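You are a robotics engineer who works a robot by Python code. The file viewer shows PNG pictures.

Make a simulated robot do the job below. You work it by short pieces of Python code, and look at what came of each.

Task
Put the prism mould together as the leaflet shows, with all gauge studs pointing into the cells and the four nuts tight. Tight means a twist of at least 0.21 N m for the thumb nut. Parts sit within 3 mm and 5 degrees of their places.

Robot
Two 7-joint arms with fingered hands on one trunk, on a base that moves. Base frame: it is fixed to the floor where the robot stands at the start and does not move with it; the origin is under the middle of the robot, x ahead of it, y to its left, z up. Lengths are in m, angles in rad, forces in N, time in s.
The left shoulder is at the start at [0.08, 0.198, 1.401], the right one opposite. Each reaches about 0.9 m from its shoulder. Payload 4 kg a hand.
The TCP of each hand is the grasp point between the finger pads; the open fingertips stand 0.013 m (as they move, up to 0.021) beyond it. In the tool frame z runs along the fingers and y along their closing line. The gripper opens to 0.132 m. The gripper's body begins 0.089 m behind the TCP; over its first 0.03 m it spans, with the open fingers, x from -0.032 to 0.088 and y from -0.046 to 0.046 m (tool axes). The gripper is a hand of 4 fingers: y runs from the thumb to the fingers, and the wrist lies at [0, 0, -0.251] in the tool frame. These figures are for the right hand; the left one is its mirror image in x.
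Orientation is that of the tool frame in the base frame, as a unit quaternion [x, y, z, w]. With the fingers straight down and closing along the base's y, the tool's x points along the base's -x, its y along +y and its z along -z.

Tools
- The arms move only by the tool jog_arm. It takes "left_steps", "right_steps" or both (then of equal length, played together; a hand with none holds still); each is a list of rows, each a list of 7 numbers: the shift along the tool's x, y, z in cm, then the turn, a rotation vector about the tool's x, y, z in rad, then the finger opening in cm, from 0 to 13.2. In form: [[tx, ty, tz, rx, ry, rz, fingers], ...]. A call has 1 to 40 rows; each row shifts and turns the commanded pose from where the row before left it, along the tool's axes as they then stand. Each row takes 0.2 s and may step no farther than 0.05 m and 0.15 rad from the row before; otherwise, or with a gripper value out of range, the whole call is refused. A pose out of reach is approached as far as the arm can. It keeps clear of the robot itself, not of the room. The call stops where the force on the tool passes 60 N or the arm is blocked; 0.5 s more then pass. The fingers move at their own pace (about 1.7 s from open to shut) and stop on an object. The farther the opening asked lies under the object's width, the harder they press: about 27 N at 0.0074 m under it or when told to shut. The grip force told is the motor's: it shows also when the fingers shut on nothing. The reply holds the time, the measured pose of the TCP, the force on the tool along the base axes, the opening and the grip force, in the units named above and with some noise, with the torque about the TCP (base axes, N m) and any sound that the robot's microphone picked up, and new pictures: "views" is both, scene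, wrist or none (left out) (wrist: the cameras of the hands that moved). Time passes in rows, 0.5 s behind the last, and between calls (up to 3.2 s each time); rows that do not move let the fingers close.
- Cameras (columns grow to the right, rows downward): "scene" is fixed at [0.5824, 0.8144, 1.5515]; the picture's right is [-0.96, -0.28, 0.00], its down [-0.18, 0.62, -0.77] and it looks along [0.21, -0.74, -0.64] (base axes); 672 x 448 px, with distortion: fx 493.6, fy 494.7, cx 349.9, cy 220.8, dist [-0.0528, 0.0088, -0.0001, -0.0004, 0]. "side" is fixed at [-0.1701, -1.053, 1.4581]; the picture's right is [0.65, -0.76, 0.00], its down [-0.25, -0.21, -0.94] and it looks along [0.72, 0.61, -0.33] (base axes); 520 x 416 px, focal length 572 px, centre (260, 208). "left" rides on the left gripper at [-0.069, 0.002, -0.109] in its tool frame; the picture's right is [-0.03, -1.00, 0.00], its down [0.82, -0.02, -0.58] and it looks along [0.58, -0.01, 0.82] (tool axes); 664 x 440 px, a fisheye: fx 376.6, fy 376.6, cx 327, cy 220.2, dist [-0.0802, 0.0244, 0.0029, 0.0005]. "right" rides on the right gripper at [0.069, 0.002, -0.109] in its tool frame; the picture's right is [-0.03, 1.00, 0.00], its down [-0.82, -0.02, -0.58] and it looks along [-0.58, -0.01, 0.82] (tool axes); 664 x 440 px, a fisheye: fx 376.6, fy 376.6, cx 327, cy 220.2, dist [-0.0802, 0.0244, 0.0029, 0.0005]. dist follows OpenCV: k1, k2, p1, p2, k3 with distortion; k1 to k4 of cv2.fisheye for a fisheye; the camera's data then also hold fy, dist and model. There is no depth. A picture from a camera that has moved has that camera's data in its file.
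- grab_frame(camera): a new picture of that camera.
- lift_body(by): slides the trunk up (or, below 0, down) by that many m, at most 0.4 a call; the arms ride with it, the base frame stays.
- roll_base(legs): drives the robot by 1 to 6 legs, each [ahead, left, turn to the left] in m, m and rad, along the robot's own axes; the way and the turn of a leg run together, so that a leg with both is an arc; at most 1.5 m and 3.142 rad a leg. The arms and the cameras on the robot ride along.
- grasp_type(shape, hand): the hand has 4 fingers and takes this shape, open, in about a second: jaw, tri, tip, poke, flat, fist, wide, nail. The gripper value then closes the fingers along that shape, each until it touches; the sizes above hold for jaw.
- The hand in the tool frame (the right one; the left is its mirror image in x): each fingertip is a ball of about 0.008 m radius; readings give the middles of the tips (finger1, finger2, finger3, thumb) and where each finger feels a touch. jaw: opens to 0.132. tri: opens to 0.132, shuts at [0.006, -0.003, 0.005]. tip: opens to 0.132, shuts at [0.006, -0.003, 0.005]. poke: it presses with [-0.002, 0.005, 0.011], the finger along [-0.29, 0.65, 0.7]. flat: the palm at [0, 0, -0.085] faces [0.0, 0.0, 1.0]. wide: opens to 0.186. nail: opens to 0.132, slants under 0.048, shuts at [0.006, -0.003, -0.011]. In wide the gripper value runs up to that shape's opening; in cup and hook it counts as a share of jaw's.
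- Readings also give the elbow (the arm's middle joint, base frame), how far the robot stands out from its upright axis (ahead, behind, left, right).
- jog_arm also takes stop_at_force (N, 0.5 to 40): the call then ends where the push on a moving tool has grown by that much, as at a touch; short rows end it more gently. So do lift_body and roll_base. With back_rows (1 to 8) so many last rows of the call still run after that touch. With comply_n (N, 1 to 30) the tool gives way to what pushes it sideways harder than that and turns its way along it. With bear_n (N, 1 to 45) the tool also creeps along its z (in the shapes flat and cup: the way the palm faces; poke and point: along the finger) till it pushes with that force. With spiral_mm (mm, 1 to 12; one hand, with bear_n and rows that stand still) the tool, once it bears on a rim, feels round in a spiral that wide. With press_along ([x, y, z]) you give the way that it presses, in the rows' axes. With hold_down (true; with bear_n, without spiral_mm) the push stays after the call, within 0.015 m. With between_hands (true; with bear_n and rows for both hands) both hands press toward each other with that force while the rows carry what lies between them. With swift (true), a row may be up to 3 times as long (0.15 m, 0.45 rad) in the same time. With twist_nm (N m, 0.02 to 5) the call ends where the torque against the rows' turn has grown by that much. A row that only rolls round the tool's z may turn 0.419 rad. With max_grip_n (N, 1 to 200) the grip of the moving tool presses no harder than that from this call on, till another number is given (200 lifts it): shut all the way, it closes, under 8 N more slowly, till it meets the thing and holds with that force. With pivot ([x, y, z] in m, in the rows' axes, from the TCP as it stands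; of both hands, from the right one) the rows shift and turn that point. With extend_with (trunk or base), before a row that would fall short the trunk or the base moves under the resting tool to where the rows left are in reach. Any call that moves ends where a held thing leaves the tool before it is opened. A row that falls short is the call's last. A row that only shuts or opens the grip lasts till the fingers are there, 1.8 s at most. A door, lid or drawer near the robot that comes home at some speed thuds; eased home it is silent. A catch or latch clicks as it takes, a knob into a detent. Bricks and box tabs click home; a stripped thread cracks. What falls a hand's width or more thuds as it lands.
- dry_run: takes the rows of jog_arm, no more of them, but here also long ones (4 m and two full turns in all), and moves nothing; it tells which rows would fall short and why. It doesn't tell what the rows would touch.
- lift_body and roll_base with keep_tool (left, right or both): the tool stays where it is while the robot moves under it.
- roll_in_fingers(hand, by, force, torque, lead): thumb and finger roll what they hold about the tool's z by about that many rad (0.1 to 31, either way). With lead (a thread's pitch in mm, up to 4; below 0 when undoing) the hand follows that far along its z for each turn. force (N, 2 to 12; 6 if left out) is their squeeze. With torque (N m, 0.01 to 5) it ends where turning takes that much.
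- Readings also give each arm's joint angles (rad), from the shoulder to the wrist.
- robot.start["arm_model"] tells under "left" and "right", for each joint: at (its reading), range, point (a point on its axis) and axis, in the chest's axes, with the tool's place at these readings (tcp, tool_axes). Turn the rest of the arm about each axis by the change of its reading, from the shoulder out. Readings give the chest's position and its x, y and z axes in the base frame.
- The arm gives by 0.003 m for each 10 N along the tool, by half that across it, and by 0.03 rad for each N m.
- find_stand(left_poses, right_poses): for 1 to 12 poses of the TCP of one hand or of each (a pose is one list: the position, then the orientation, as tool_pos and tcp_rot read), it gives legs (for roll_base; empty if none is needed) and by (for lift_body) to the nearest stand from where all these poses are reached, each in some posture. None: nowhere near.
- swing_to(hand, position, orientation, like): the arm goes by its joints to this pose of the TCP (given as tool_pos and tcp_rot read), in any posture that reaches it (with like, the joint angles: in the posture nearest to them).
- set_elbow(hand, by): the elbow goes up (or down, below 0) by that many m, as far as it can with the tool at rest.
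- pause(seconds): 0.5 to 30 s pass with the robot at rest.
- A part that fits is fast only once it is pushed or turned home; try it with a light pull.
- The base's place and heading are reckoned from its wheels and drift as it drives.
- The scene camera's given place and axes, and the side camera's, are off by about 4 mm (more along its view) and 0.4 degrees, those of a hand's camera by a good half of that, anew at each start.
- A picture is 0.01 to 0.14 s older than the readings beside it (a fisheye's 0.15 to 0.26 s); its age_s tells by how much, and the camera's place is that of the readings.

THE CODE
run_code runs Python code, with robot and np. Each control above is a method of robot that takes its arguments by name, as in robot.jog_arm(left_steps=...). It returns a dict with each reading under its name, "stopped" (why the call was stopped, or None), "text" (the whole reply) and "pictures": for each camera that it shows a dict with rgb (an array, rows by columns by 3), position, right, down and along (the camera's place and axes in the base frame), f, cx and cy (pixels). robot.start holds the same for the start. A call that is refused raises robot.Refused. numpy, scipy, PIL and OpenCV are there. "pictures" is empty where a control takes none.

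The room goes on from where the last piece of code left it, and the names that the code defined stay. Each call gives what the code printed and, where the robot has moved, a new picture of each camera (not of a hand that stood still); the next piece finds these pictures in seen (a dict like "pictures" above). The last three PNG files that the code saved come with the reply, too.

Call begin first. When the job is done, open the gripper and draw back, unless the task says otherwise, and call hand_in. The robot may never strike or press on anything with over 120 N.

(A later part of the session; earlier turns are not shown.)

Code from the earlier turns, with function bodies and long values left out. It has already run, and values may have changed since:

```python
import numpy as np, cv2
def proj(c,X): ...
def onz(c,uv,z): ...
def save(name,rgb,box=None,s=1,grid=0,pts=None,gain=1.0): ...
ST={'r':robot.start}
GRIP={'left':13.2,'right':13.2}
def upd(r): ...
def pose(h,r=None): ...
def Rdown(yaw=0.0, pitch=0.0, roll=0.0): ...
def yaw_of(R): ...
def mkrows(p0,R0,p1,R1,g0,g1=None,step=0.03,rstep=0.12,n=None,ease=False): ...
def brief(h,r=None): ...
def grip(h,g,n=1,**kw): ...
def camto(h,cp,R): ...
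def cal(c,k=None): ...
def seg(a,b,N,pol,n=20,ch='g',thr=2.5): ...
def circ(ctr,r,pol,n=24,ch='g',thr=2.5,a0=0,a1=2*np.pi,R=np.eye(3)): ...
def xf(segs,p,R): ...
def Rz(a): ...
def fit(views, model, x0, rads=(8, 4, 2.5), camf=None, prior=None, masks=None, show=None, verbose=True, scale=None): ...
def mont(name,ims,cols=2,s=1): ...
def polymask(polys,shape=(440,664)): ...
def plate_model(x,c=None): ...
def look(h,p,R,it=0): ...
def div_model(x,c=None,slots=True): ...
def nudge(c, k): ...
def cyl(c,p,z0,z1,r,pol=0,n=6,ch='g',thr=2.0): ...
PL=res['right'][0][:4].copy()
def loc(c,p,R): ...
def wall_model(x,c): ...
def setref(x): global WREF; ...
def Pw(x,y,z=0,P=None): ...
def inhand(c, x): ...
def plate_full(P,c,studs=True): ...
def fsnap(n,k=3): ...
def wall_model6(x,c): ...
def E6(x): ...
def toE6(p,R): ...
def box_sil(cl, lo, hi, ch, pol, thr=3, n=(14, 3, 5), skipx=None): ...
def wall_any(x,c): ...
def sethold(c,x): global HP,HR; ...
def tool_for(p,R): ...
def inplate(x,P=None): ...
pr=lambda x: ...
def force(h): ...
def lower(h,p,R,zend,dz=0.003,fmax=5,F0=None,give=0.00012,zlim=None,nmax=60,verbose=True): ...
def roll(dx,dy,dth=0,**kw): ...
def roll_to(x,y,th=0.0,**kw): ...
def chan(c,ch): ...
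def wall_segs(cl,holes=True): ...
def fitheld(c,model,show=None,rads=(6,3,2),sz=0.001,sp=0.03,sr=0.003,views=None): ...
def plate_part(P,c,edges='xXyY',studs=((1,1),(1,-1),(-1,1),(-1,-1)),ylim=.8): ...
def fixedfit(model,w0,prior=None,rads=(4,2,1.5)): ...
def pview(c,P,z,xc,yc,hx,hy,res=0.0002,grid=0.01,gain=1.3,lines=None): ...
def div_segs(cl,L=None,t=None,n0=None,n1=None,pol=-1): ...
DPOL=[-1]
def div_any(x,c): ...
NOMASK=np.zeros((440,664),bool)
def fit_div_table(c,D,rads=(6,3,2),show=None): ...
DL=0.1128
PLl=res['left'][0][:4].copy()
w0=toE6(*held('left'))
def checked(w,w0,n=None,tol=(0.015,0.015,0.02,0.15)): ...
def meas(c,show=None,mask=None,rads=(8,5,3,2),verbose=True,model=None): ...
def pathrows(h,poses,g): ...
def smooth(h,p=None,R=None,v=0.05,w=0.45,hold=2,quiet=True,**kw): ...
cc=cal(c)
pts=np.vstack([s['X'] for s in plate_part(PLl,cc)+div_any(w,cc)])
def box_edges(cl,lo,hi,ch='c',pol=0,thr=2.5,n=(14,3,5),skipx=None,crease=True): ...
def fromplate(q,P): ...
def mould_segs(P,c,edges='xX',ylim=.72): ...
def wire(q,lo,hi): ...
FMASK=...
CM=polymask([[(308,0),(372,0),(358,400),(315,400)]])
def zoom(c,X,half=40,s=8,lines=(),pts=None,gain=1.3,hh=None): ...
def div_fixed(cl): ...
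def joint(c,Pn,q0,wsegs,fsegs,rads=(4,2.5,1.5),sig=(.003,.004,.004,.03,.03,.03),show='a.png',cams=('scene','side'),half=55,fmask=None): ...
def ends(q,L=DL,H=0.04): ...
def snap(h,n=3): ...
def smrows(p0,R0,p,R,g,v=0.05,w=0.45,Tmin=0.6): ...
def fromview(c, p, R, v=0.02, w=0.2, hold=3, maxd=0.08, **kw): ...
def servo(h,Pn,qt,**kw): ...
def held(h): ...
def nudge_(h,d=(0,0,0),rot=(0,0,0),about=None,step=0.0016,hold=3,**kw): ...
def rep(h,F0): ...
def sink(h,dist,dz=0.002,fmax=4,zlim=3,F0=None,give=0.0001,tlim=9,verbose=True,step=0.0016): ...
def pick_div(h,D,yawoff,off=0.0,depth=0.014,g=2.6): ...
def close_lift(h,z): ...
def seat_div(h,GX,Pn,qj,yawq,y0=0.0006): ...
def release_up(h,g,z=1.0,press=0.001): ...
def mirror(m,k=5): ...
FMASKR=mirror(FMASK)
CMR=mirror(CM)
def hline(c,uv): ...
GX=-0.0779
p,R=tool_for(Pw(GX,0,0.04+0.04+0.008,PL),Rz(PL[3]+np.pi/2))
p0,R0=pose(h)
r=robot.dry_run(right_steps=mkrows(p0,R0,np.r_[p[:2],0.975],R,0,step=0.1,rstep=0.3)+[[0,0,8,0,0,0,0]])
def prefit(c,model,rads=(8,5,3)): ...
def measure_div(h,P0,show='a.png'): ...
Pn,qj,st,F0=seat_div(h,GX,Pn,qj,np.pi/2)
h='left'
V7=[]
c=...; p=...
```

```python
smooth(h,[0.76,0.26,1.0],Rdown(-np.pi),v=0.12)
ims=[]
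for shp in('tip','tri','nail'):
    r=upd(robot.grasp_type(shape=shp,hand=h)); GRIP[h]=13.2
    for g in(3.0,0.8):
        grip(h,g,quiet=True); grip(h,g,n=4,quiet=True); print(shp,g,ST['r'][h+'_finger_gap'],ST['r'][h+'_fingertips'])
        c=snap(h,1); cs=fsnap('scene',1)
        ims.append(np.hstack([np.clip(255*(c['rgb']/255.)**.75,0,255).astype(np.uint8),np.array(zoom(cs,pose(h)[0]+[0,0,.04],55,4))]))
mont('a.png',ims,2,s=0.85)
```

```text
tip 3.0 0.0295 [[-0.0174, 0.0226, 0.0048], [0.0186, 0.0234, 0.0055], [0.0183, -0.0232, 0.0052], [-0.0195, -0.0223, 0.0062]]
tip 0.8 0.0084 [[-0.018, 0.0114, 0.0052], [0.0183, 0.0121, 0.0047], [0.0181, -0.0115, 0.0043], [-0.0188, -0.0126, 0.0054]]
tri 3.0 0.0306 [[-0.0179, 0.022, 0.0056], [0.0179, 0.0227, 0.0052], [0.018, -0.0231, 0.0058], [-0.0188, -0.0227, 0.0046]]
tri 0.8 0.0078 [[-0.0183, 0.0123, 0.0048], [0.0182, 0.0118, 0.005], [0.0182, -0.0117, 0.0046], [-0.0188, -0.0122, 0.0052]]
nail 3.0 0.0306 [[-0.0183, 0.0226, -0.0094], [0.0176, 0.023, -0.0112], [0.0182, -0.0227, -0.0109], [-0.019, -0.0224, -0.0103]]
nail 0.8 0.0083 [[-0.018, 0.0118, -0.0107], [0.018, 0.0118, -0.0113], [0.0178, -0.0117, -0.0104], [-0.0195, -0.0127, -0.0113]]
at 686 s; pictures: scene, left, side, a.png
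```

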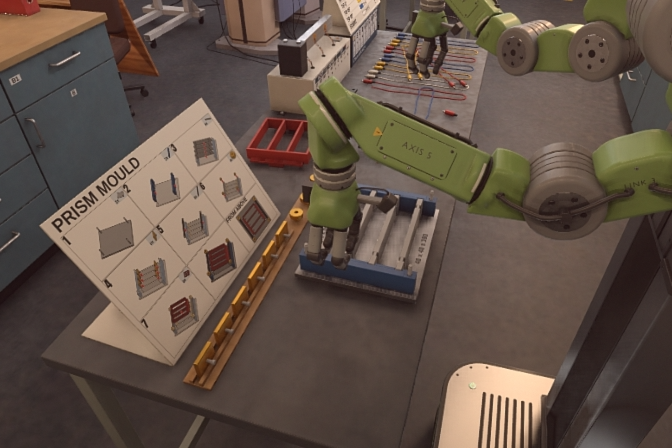

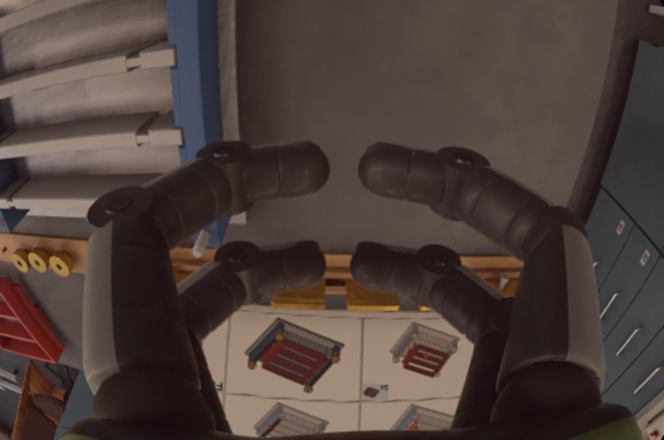

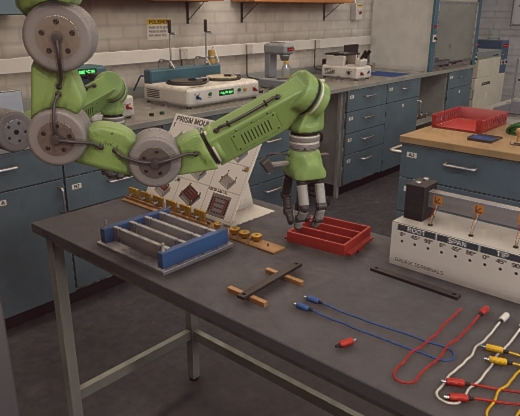

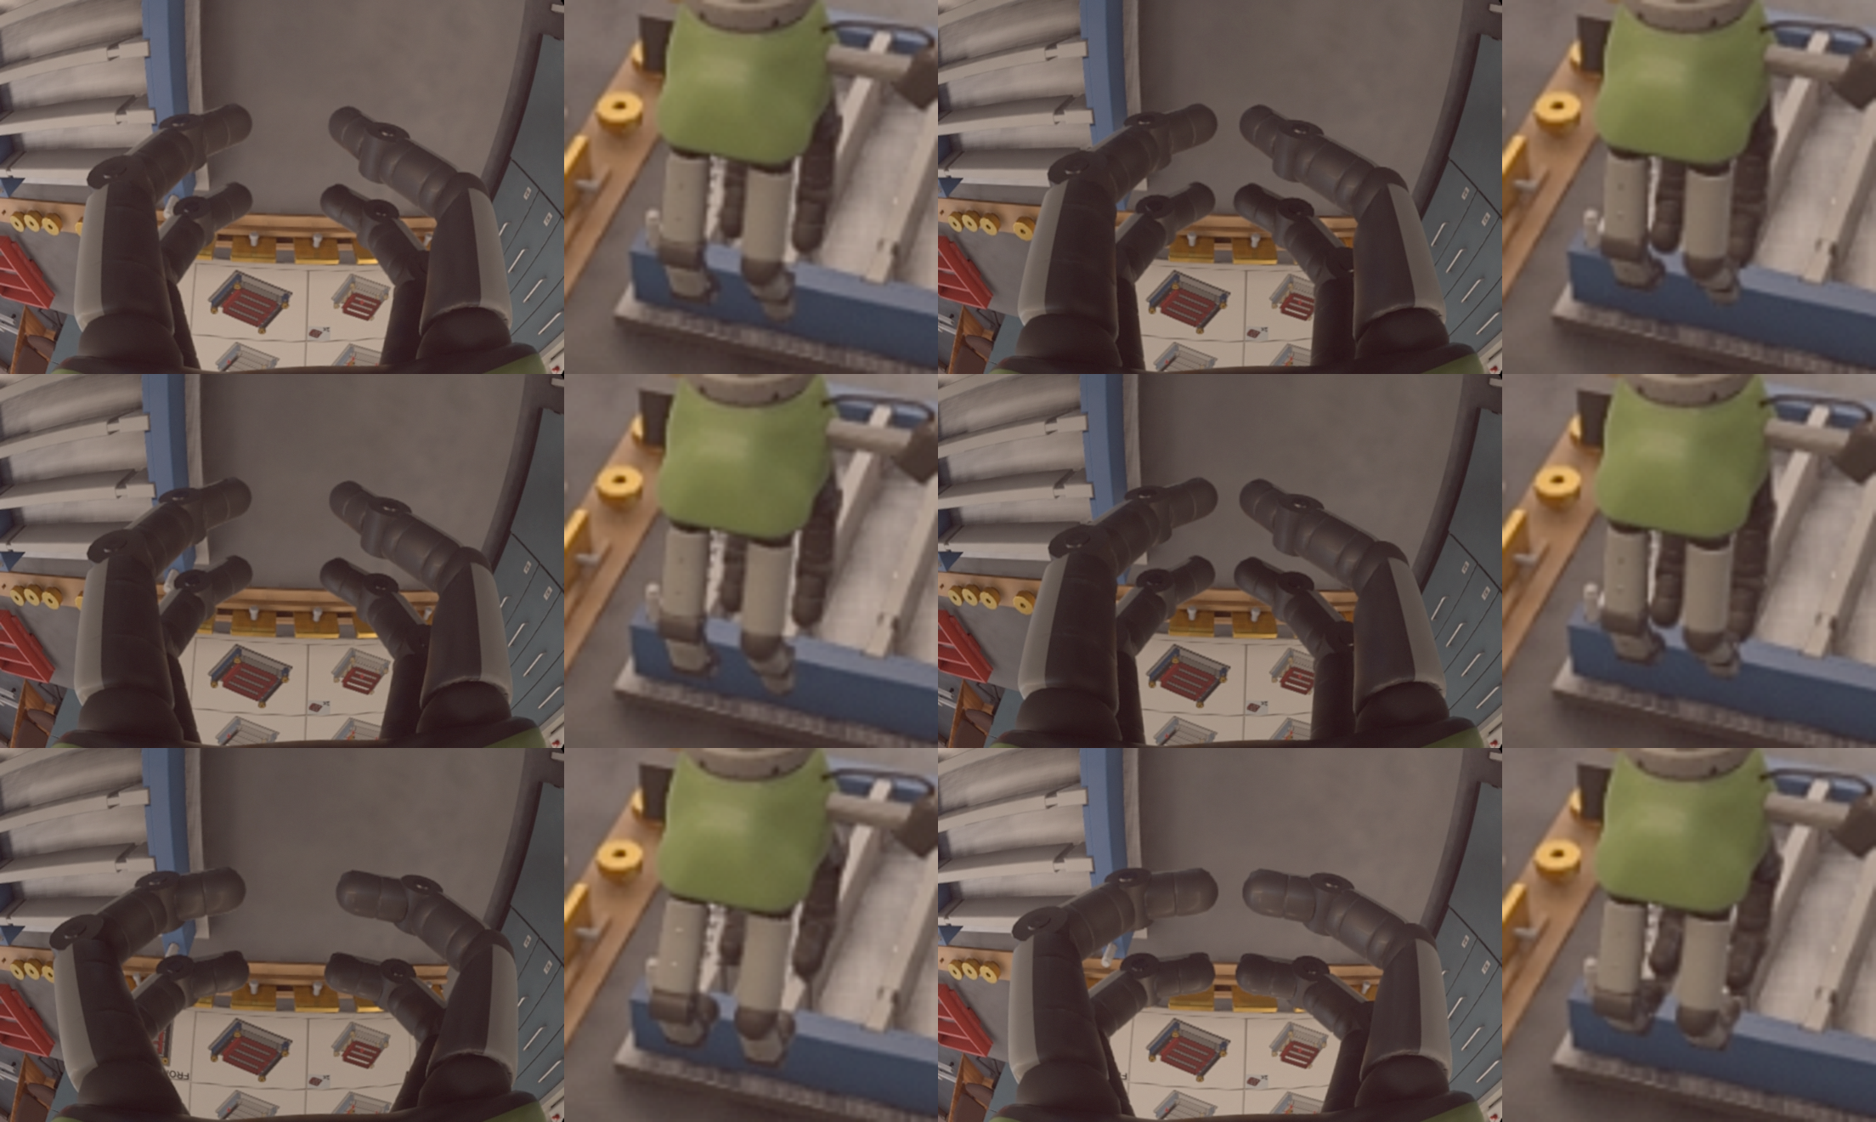

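```python
r=upd(robot.grasp_type(shape='jaw',hand=h)); GRIP[h]=13.2
src18=r'''
DIV=np.array([[0.0783,-0.0012,0],[0.0266,0,0],[-0.0248,-0.0003,0],[-0.077,0,0]])
def divtop_segs(D,ylo=-0.107,yhi=0.107,n=40):
    S=[]
    for s in(1,-1):
        for a,b in[(-0.076,0.076),(0.092,0.107),(-0.107,-0.092)]:
            a=max(a,ylo);b=min(b,yhi)
            if b>a+0.003: S.append(seg([s*0.0059,a,0],[s*0.0059,b,0],[s,0,0],-1,max(2,int((b-a)/0.003)),'g',2.5))
        for e in(1,-1):
            if ylo<e*0.084<yhi:
                S.append(seg([s*.003,e*.082,0],[s*.003,e*.086,0],[s,0,0],-1,3,'g',2.5))
                S.append(seg([s*.0042,e*0.079,0],[s*.005,e*0.079,0],[0,e,0],-1,2,'g',2.5))
                S.append(seg([s*.0042,e*0.089,0],[s*.005,e*0.089,0],[0,-e,0],-1,2,'g',2.5))
    for e in(1,-1):
        if ylo<e*0.1<yhi: S.append(seg([-0.004,e*DL,0],[0.004,e*DL,0],[0,e,0],-1,5,'r',2.5))
    return xf(S,[D[0],D[1],0.04],Rz(D[2]))
def mould2(P,c,div=None,ylo=-0.107,yhi=0.107,edges='xX'):
    div=DIV if div is None else div
    S=[]
    for D in div: S+=divtop_segs(D,ylo,yhi)
    return xf(S,P[:3],Rz(P[3]))+(plate_part(P,c,edges,(),.72) if edges else [])
'''
open('util18.py','w').write(src18); exec(src18)
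VV=list(V7)
for p in [[0.70,0.14,0.97],[0.70,-0.025,0.97],[0.69,0.055,1.02]]:
    smooth(h,p,Rdown(-np.pi),v=0.12,w=0.46,hold=4); c=snap(h); VV.append(c); c['P']=PLl.copy()
n=len(VV)
for i,c in enumerate(VV): c['i']=i
def mm(x,c):
    P=x[12+4*c['i']:16+4*c['i']]; cy=c['position'][1]
    return mould2(P,c,x[:12].reshape(4,3),edges='xX'+('Y' if cy>0.1 else 'y' if cy<0 else ''))
x0=np.r_[DIV.ravel(),np.tile([0.7457,0.055,0.865,-0.015],n)]
sig=np.r_[np.tile([.002,.002,.01],4),np.tile([.002,.002,.001,.004],n)]
x=fit(VV,mm,x0,rads=(6,3,2),prior=lambda x:(x-x0)/sig*.5,show='a.png'); print(x[:12].reshape(4,3)); print(x[12:].reshape(-1,4))
DIV=x[:12].reshape(4,3).copy(); PLl=x[12:].reshape(-1,4).mean(0)
```

```text
n [451, 346, 355, 462, 468, 486, 719] med|res| [0.45, 0.6, 0.53, 0.51, 0.45, 0.41, 0.51]
[[ 0.0788 -0.0008  0.0022]
 [ 0.0265 -0.      0.0054]
 [-0.0249  0.0001  0.0027]
 [-0.0774 -0.0001  0.0019]]
[[ 0.7462  0.0553  0.8637 -0.0106]
 [ 0.7468  0.0545  0.8639 -0.0138]
 [ 0.7463  0.0555  0.8665 -0.0125]
 [ 0.7464  0.0546  0.8654 -0.0142]
 [ 0.7456  0.0552  0.8655 -0.0128]
 [ 0.7472  0.0556  0.8656 -0.0143]
 [ 0.747   0.0551  0.8637 -0.0147]]
at 693 s; pictures: scene, left, side, a.png
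```

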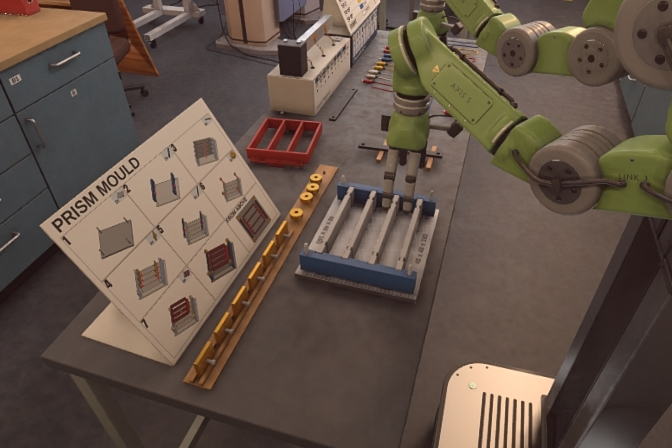

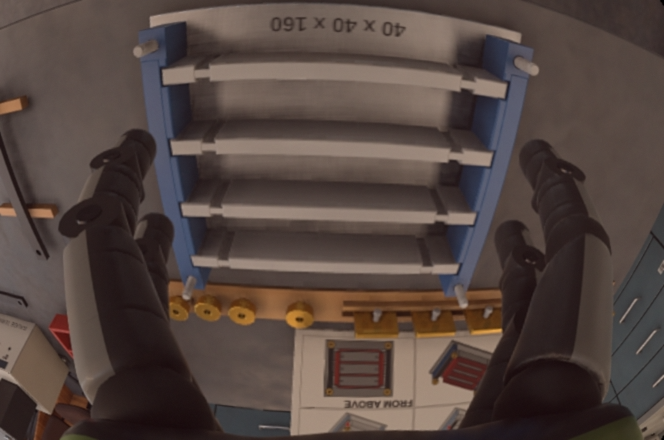

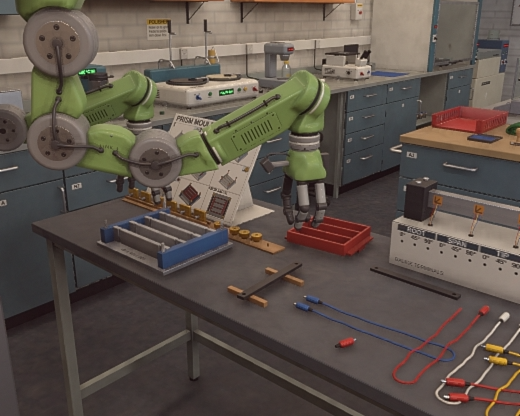

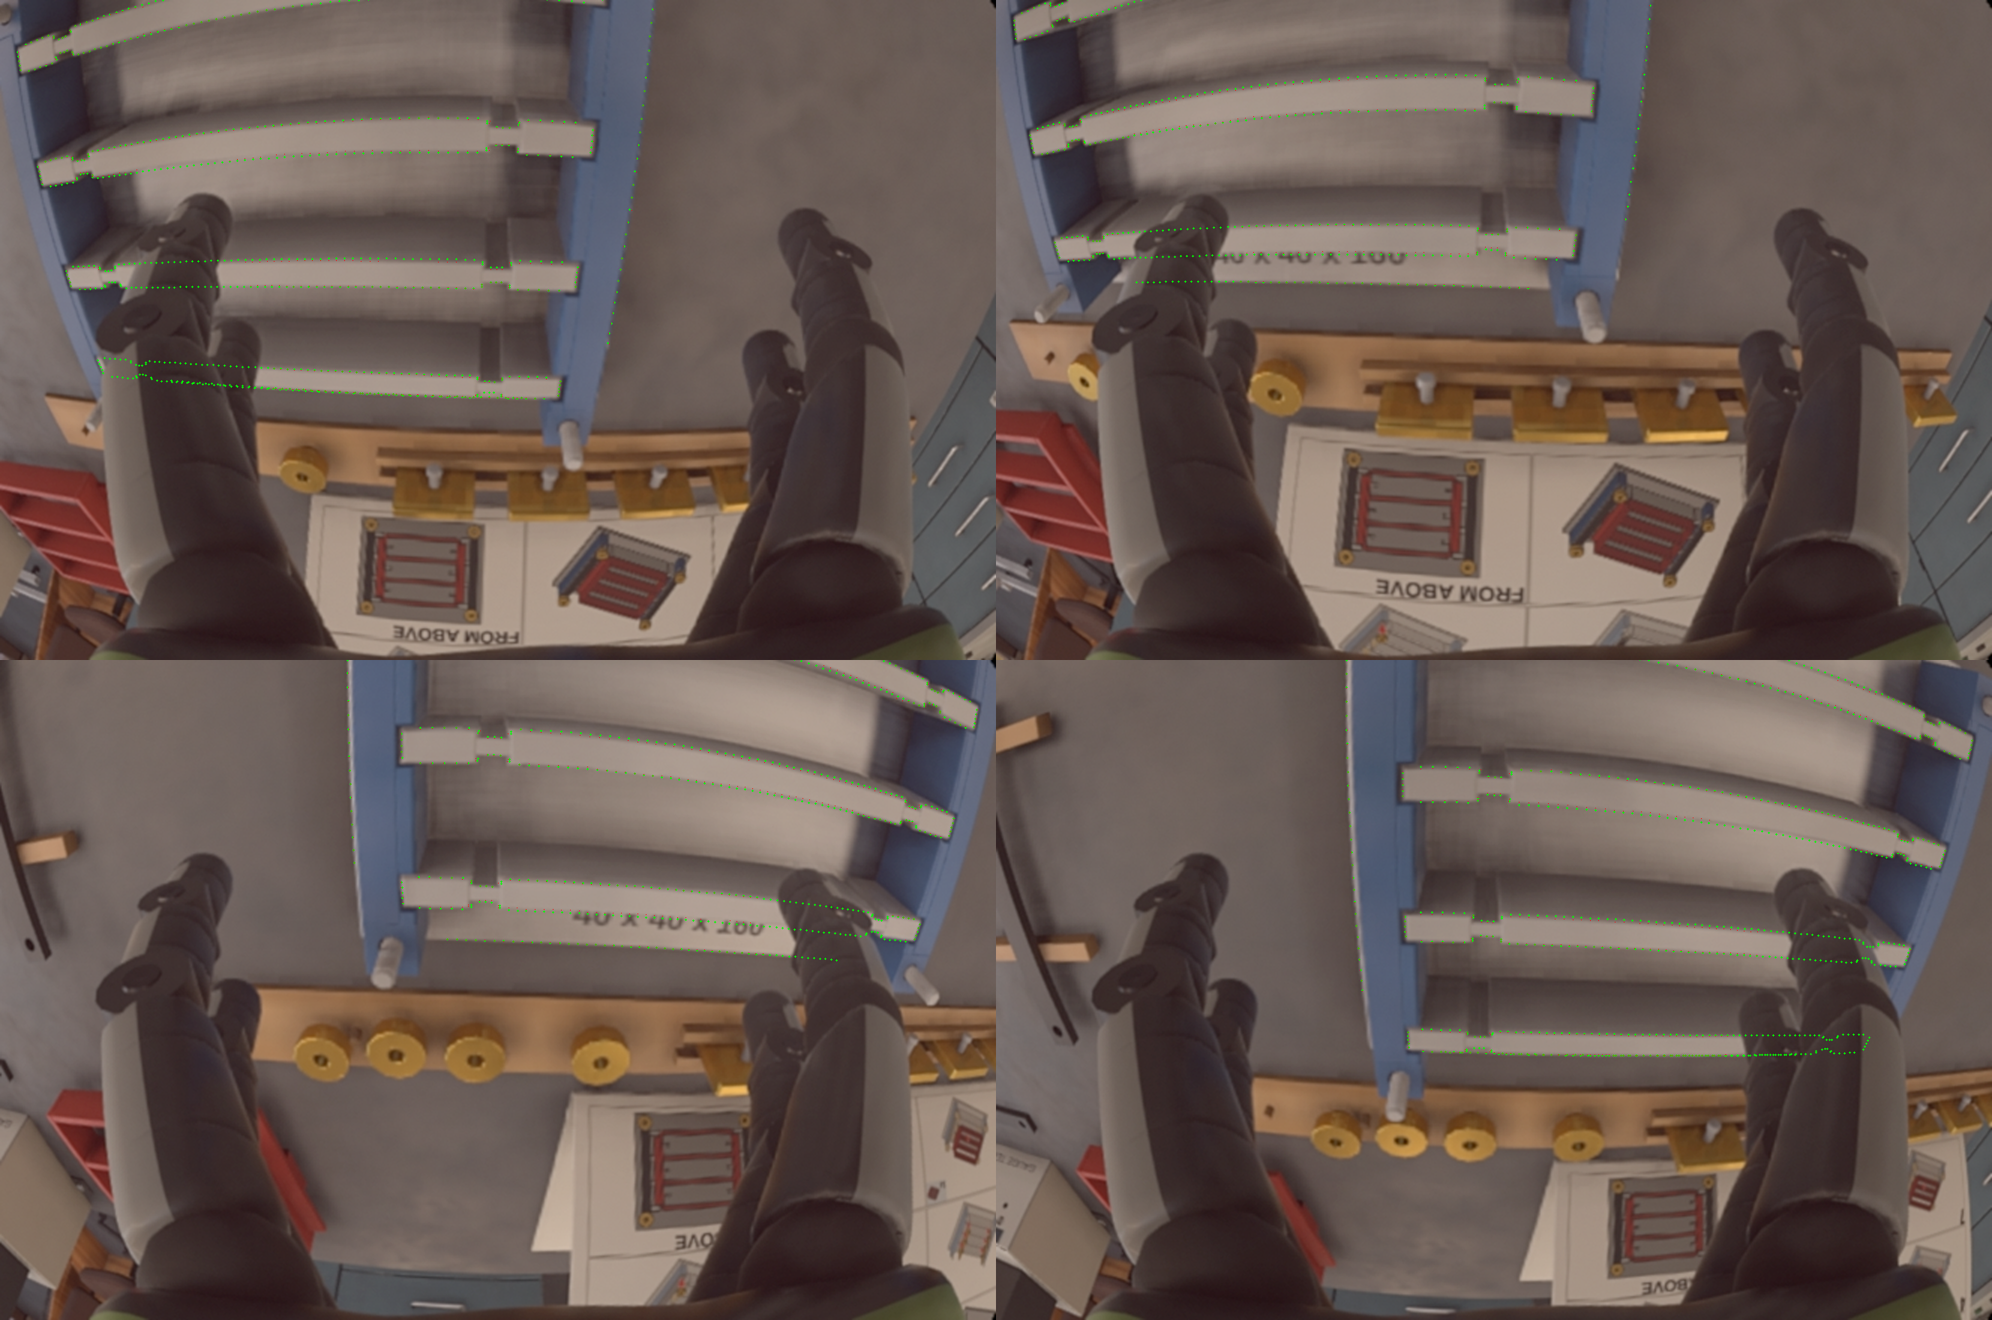

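```python
grip(h,2.2,quiet=True)
smooth(h,[0.88,0.105,0.98],Rdown(-np.pi/2-0.02),v=0.1,w=0.46)
smooth(h,[0.927,0.105,0.925],Rdown(-np.pi/2-0.02),v=0.05,hold=4)
cI=snap(h)
save('b.png',cI['rgb'],(230,40,450,330),4,grid=20,gain=1.4)
```

```text
at 702 s; pictures: scene, left, side, b.png
```

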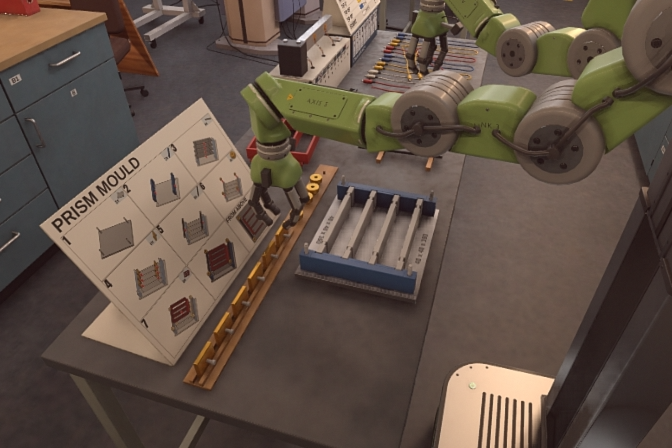

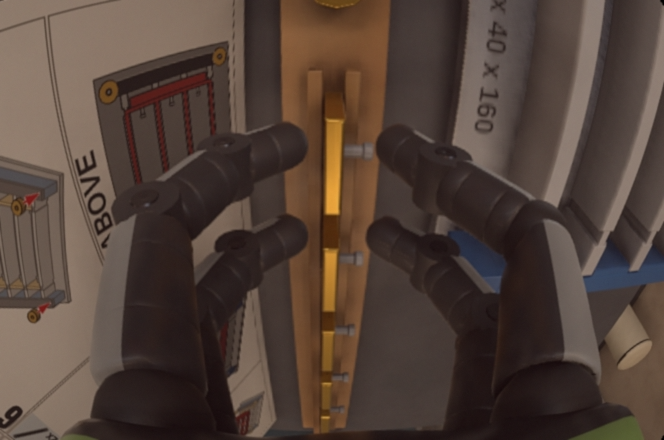

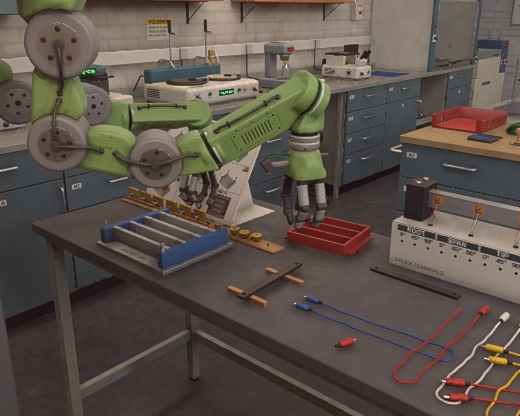

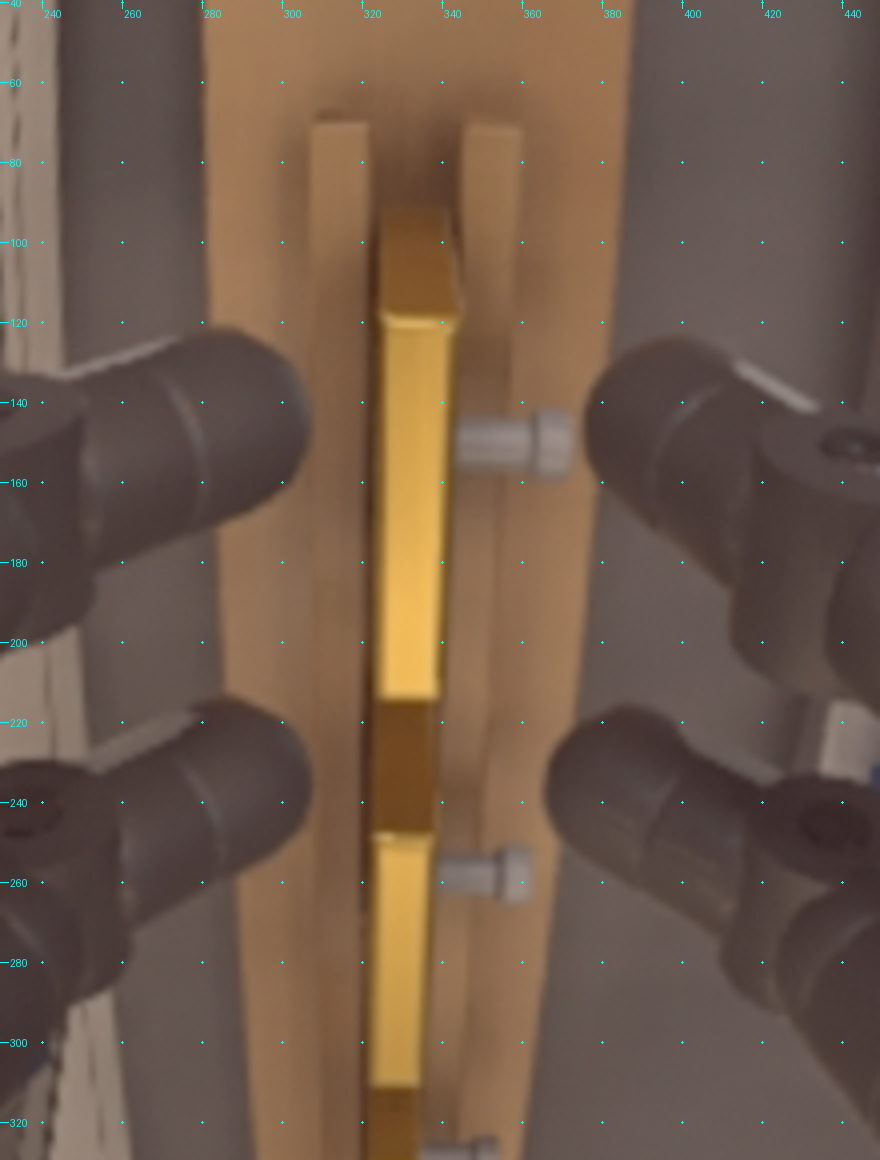

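```python
src19=r'''
IA=0.0218; IB=0.0034
def ins_segs(a=None,b=None):
    a=a or IA; b=b or IB; S=[]
    for s in(1,-1):
        S.append(seg([-a+.003,s*b,0],[a-.003,s*b,0],[0,s,0],-1,20,'y',4))
        S.append(seg([s*a,-0.002,0],[s*a,0.002,0],[s,0,0],-1,8,'r' if 0 else 'gg',4))
    return S
def ins_any(x,c):
    x=np.r_[x,0,0][:6]; return xf(ins_segs(),x[:3],E6(x))
'''
open('util19.py','w').write(src19); exec(src19)
cI['mask']=NOMASK
I0=np.array([0.929,0.106,0.8965,np.pi/2-0.02])
print(onz(cal(cI),[(333.5,119),(331.5,214)],0.8965))
I0[:2]=onz(cal(cI),[(333.5,119),(331.5,214)],0.8965).mean(0)[:2]
x=fit([cI],lambda x,c:xf(ins_segs(x[4],x[5]),x[:3],Rz(x[3])),np.r_[I0,IA,IB],rads=(5,3,2),prior=lambda x:[(x[2]-0.8965)/0.0001]); print(x)
I1=x[:4].copy()
fromview(cI,[I1[0],I1[1],0.912],Rdown(I1[3]-np.pi))
c2=snap(h); c2['mask']=NOMASK
x2=fit([c2],lambda x,c:xf(ins_segs(x[4],x[5]),x[:3],Rz(x[3])),x,rads=(5,3,2),prior=lambda x:[(x[2]-0.8965)/0.0001],show='a.png'); print(x2)
cs,cd=fsnap('scene'),fsnap('side')
mont('b.png',[zoom(cs,I1[:3],40,8,wire(np.r_[I1[0],I1[1]+0.063*k,I1[2]-0.0015,I1[3],0,0],[-.022,-.004,-.04],[.022,.004,0])) for k in (0,)]+[zoom(cd,I1[:3],40,8,wire(np.r_[I1[:2],I1[2]-0.0015,I1[3],0,0],[-.022,-.004,-.04],[.022,.004,0]))],2)
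```

```text
[[0.9283 0.0867 0.8965]
 [0.9287 0.1311 0.8965]]
n [56] med|res| [0.08]
[0.9284 0.1089 0.8965 1.5576 0.0222 0.0031]
n [56] med|res| [0.08]
[0.9271 0.1088 0.8965 1.558  0.0222 0.003 ]
at 703 s; pictures: scene, left, side, a.png, b.png
```

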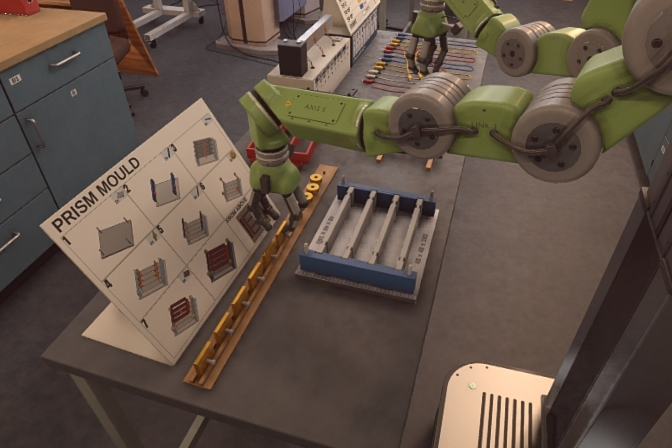

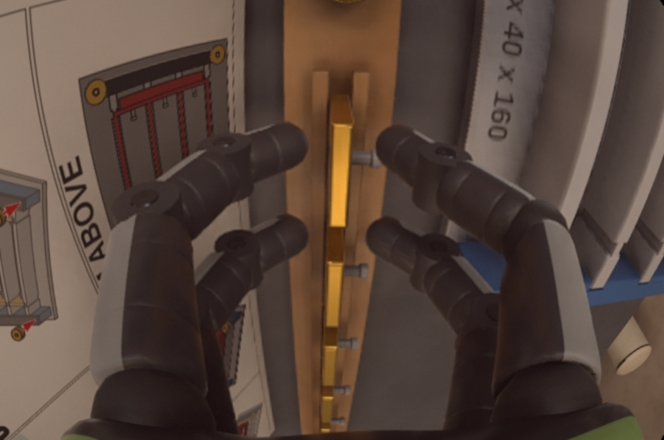

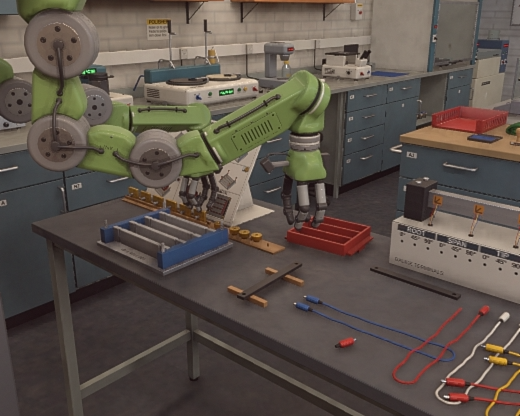

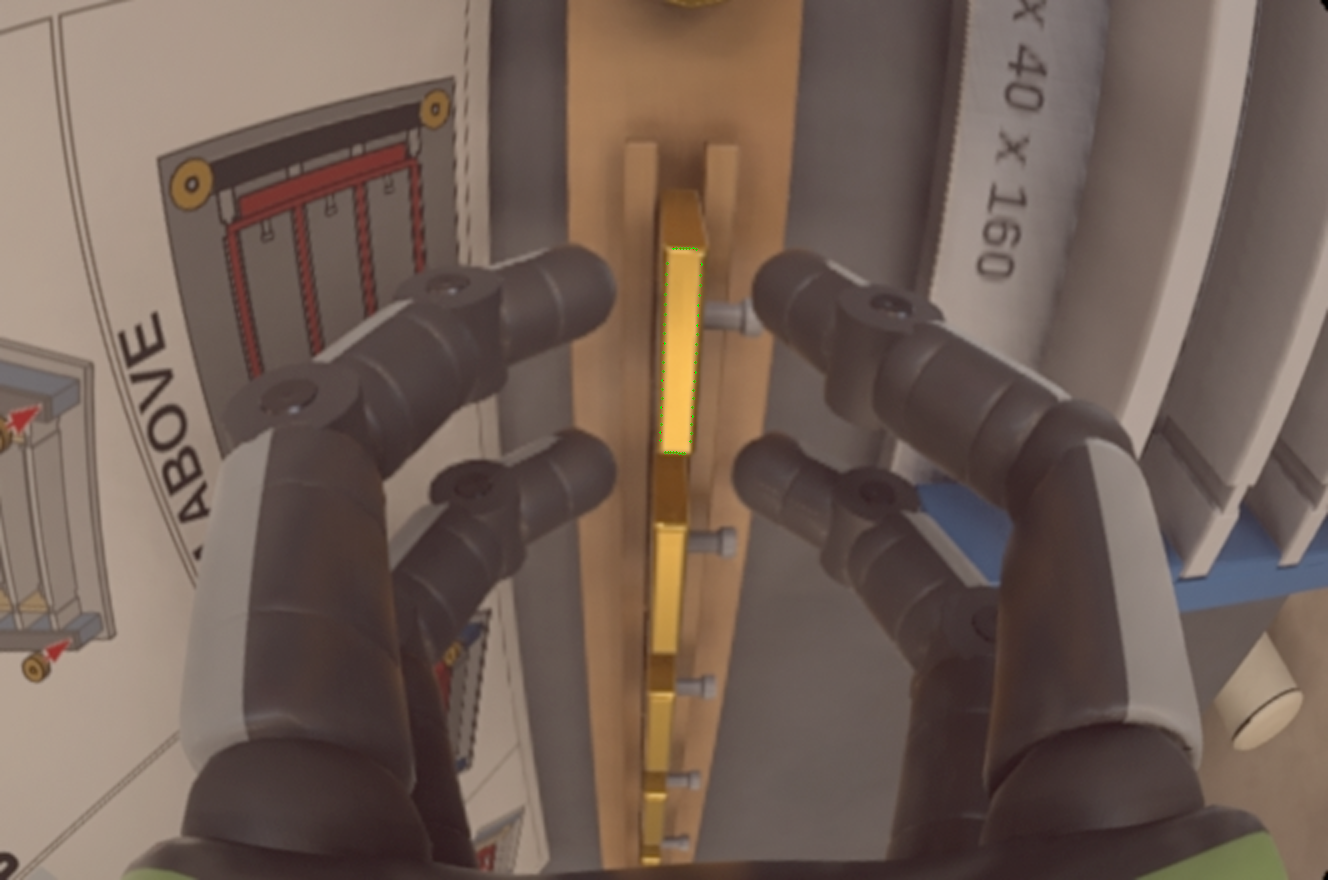

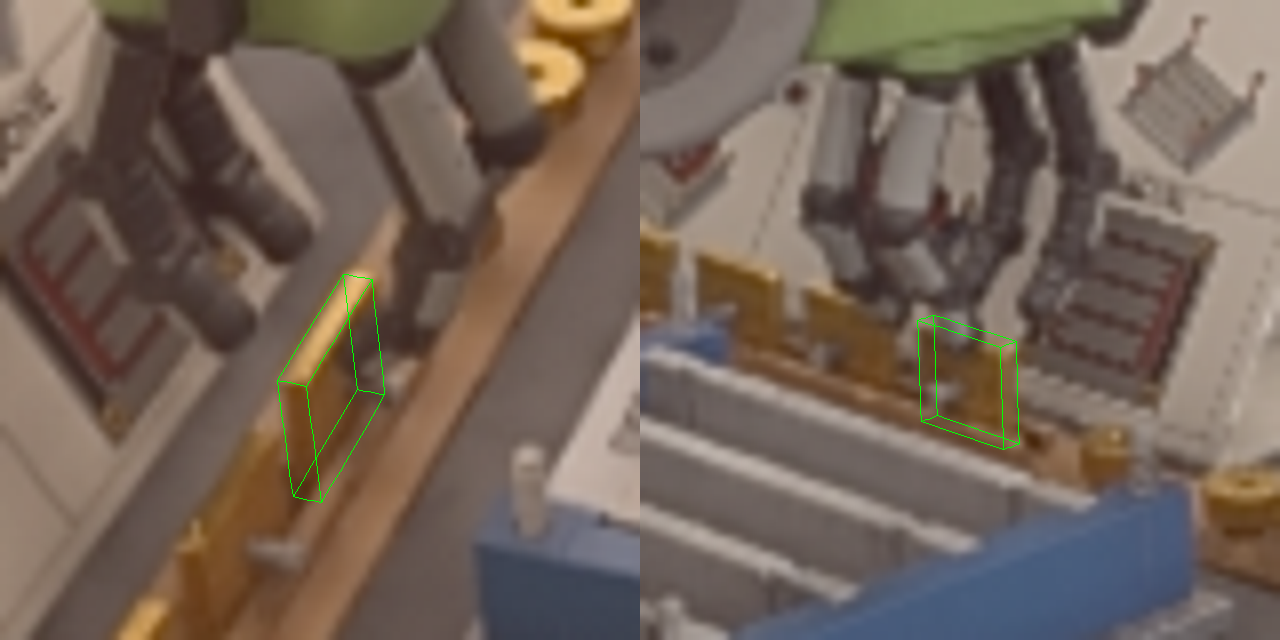

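```python
IA=0.0222; IB=0.0031; ZI=0.8965
def fit_ins(c,I,rads=(5,3,2),show=None):
    c['mask']=NOMASK
    return checked(fit([c],ins_any,I,rads=rads,prior=lambda x:[(x[2]-ZI)/0.0003,(x[3]-I[3])/0.03],show=show,verbose=False),I,tol=(.008,.008,.003,.06))
def pick_ins(I,yawoff,depth=0.002):
    h='left'
    c=snap(h); I=fit_ins(c,I,rads=(7,4,2)); fromview(c,[I[0],I[1],ZI+0.016],Rdown(I[3]+yawoff),hold=1)
    r=nudge_(h,[0,0,-0.016-depth],step=0.004,stop_at_force=3)
    if r['stopped']: brief(h); raise RuntimeError('touch')
    for i in range(4):
        c=snap(h); I=fit_ins(c,I); p=np.r_[I[:2],ZI-depth]; R=Rdown(I[3]+yawoff)
        e=c['tR'].inv().apply(p-c['tp']); ea=(R*c['tR'].inv()).as_rotvec(); print('  err tool',np.round(e*1000,1),np.round(ea,3))
        if abs(e[1])<0.0007 and abs(e[0])<0.0007 and abs(e[2])<0.0012 and np.abs(ea).max()<0.012: break
        if i<3: fromview(c,p,R)
    sethold(c,I)
    grip(h,0.0,quiet=True,max_grip_n=14); grip(h,0.0,n=2,quiet=True); print('  gap',ST['r'][h+'_finger_gap'],ST['r'][h+'_finger_force'],ST['r'].get(h+'_touch'))
    assert 0.004<ST['r'][h+'_finger_gap']<0.009
    r=nudge_(h,[0,0,0.016],step=0.003,stop_at_force=5)
    if r['stopped']: brief(h); raise RuntimeError('stuck')
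    p0,R0=pose(h); smooth(h,[p0[0],p0[1],0.98],v=0.05,hold=3); print('  F',force(h))
    return I
def slot(k,s):
    a,b=DIV[k],DIV[k+1]; y=s*0.084
    pa=np.array([a[0]-a[2]*y,a[1]+y]); pb=np.array([b[0]-b[2]*y,b[1]+y]); d=pa-pb
    return np.r_[(pa+pb)/2,np.arctan2(d[1],d[0])]
I1=pick_ins(x2[:4],-np.pi)
sl=slot(0,-1); print(sl)
p,R=tool_for(Pw(sl[0],sl[1],0.04+0.04+0.008,PLl),Rz(PLl[3]+sl[2])); print(p,yaw_of(R))
assert abs(abs(yaw_of(R))-np.pi)<0.1
smooth(h,[p[0],p[1],0.98],R,v=0.08); smooth(h,p,R,v=0.04,hold=4)
c=snap(h); cc=cal(c); w0=toE6(*held(h))
pts=np.vstack([s['X'] for s in mould2(PLl,cc,ylo=-0.107,yhi=0.0)+ins_any(w0,cc)])
save('a.png',c['rgb'],(160,0,520,360),3.5,gain=1.4,pts=proj(cc,pts[::3]),grid=20)
```

```text
err tool [-0.3  0.2 -0.5] [ 0.002 -0.    -0.   ]
  gap 0.0045 14.0 [[-0.0178, 0.0044, 0.0045], [0.0186, 0.0043, 0.0056], [0.0182, -0.0039, 0.0048], [-0.018, -0.0038, 0.0053]]
left t 712.4 pos [0.9281 0.1081 0.9811] yaw -90.8 z [-0.001 -0.004 -1.   ] F [0.4, 0.0, 0.0] T [-0.01, -0.01, 0.0] gap 0.0001 grip 11.5 stop stopped in row 10 (left hand): the held thing left the tool; the commanded pose is now the measured one
    left joints allow a turn about the tool's z of: [4.014, -2.094]
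    stopped in row 10 (left hand): the held thing left the tool; the commanded pose is now the measured one
left t 712.4 pos [0.9281 0.1081 0.9811] yaw -90.8 z [-0.001 -0.004 -1.   ] F [0.4, 0.0, 0.0] T [-0.01, -0.01, 0.0] gap 0.0001 grip 11.5 stop stopped in row 10 (left hand): the held thing left the tool; the commanded pose is now the measured one
    left joints allow a turn about the tool's z of: [4.014, -2.094]
    stopped in row 10 (left hand): the held thing left the tool; the commanded pose is now the measured one
Traceback (most recent call last):
  File "code70", line 27, in <module>
    I1=pick_ins(x2[:4],-np.pi)
  File "code70", line 21, in pick_ins
    p0,R0=pose(h); smooth(h,[p0[0],p0[1],0.98],v=0.05,hold=3); print('  F',force(h))
                   ~~~~~~^^^^^^^^^^^^^^^^^^^^^^^^^^^^^^^^^^^^
RuntimeError: move ended short
at 712 s; pictures: scene, left, side
```

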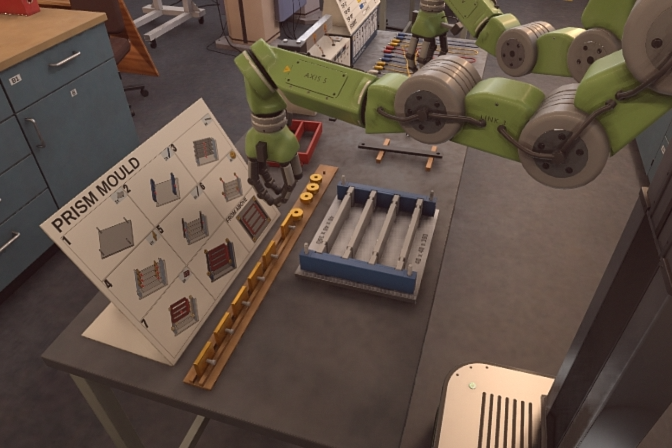

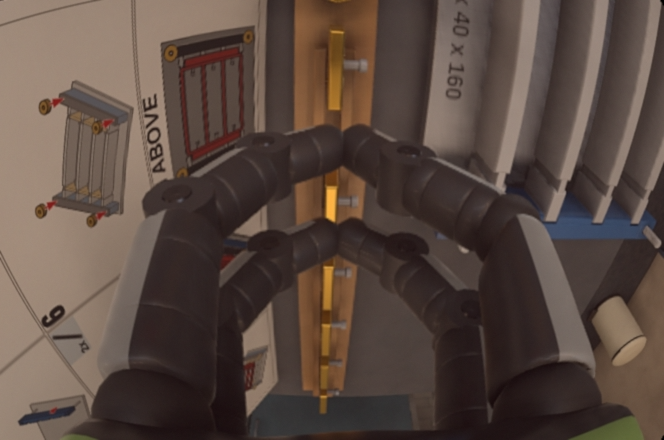

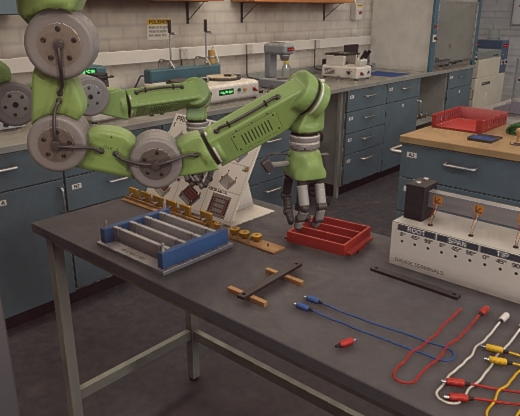

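```python
print(ST['r']['text'][-600:])
grip(h,2.2,quiet=True)
smooth(h,[I1[0],I1[1],0.912],Rdown(I1[3]-np.pi),v=0.05,hold=4)
c=snap(h); c['mask']=NOMASK
I=fit([c],ins_any,x2[:4],rads=(8,5,3,2),prior=lambda x:[(x[2]-ZI)/0.0003],show='a.png'); print(I,x2)
mont('b.png',[zoom(cal(c2),x2[:3],70,5,hh=110),zoom(cal(c),x2[:3],70,5,hh=110)],2)
```

```text
171, 0.0054], [-0.0181, -0.0167, 0.0044], [0.0189, -0.0173, 0.0048]]
right_joint angles: [0.693, -0.134, 1.244, 0.949, 1.897, 2.808, 0.136]
right_elbow: [0.5023, -0.2272, 1.1922]
left joints allow a turn about the tool's z of: [4.014, -2.094]
trunk travel left (down, up): [-0.81, 0.03]
robot x, y, heading: [0.3083, 0.0603, 0.003]
stands out: [0.68, 0.275, 0.28, 0.538]
chest position: [0.3128, 0.0595, 1.3995]
chest axes: [[1.0, 0.0051, -0.0027], [-0.0051, 1.0, 0.0012], [0.0027, -0.0012, 1.0]]
stopped in row 10 (left hand): the held thing left the tool; the commanded pose is now the measured one
n [34] med|res| [0.21]
[0.9273 0.0751 0.8965 1.5697] [0.9271 0.1088 0.8965 1.558  0.0222 0.003 ]
at 716 s; pictures: scene, left, side, a.png, b.png
```

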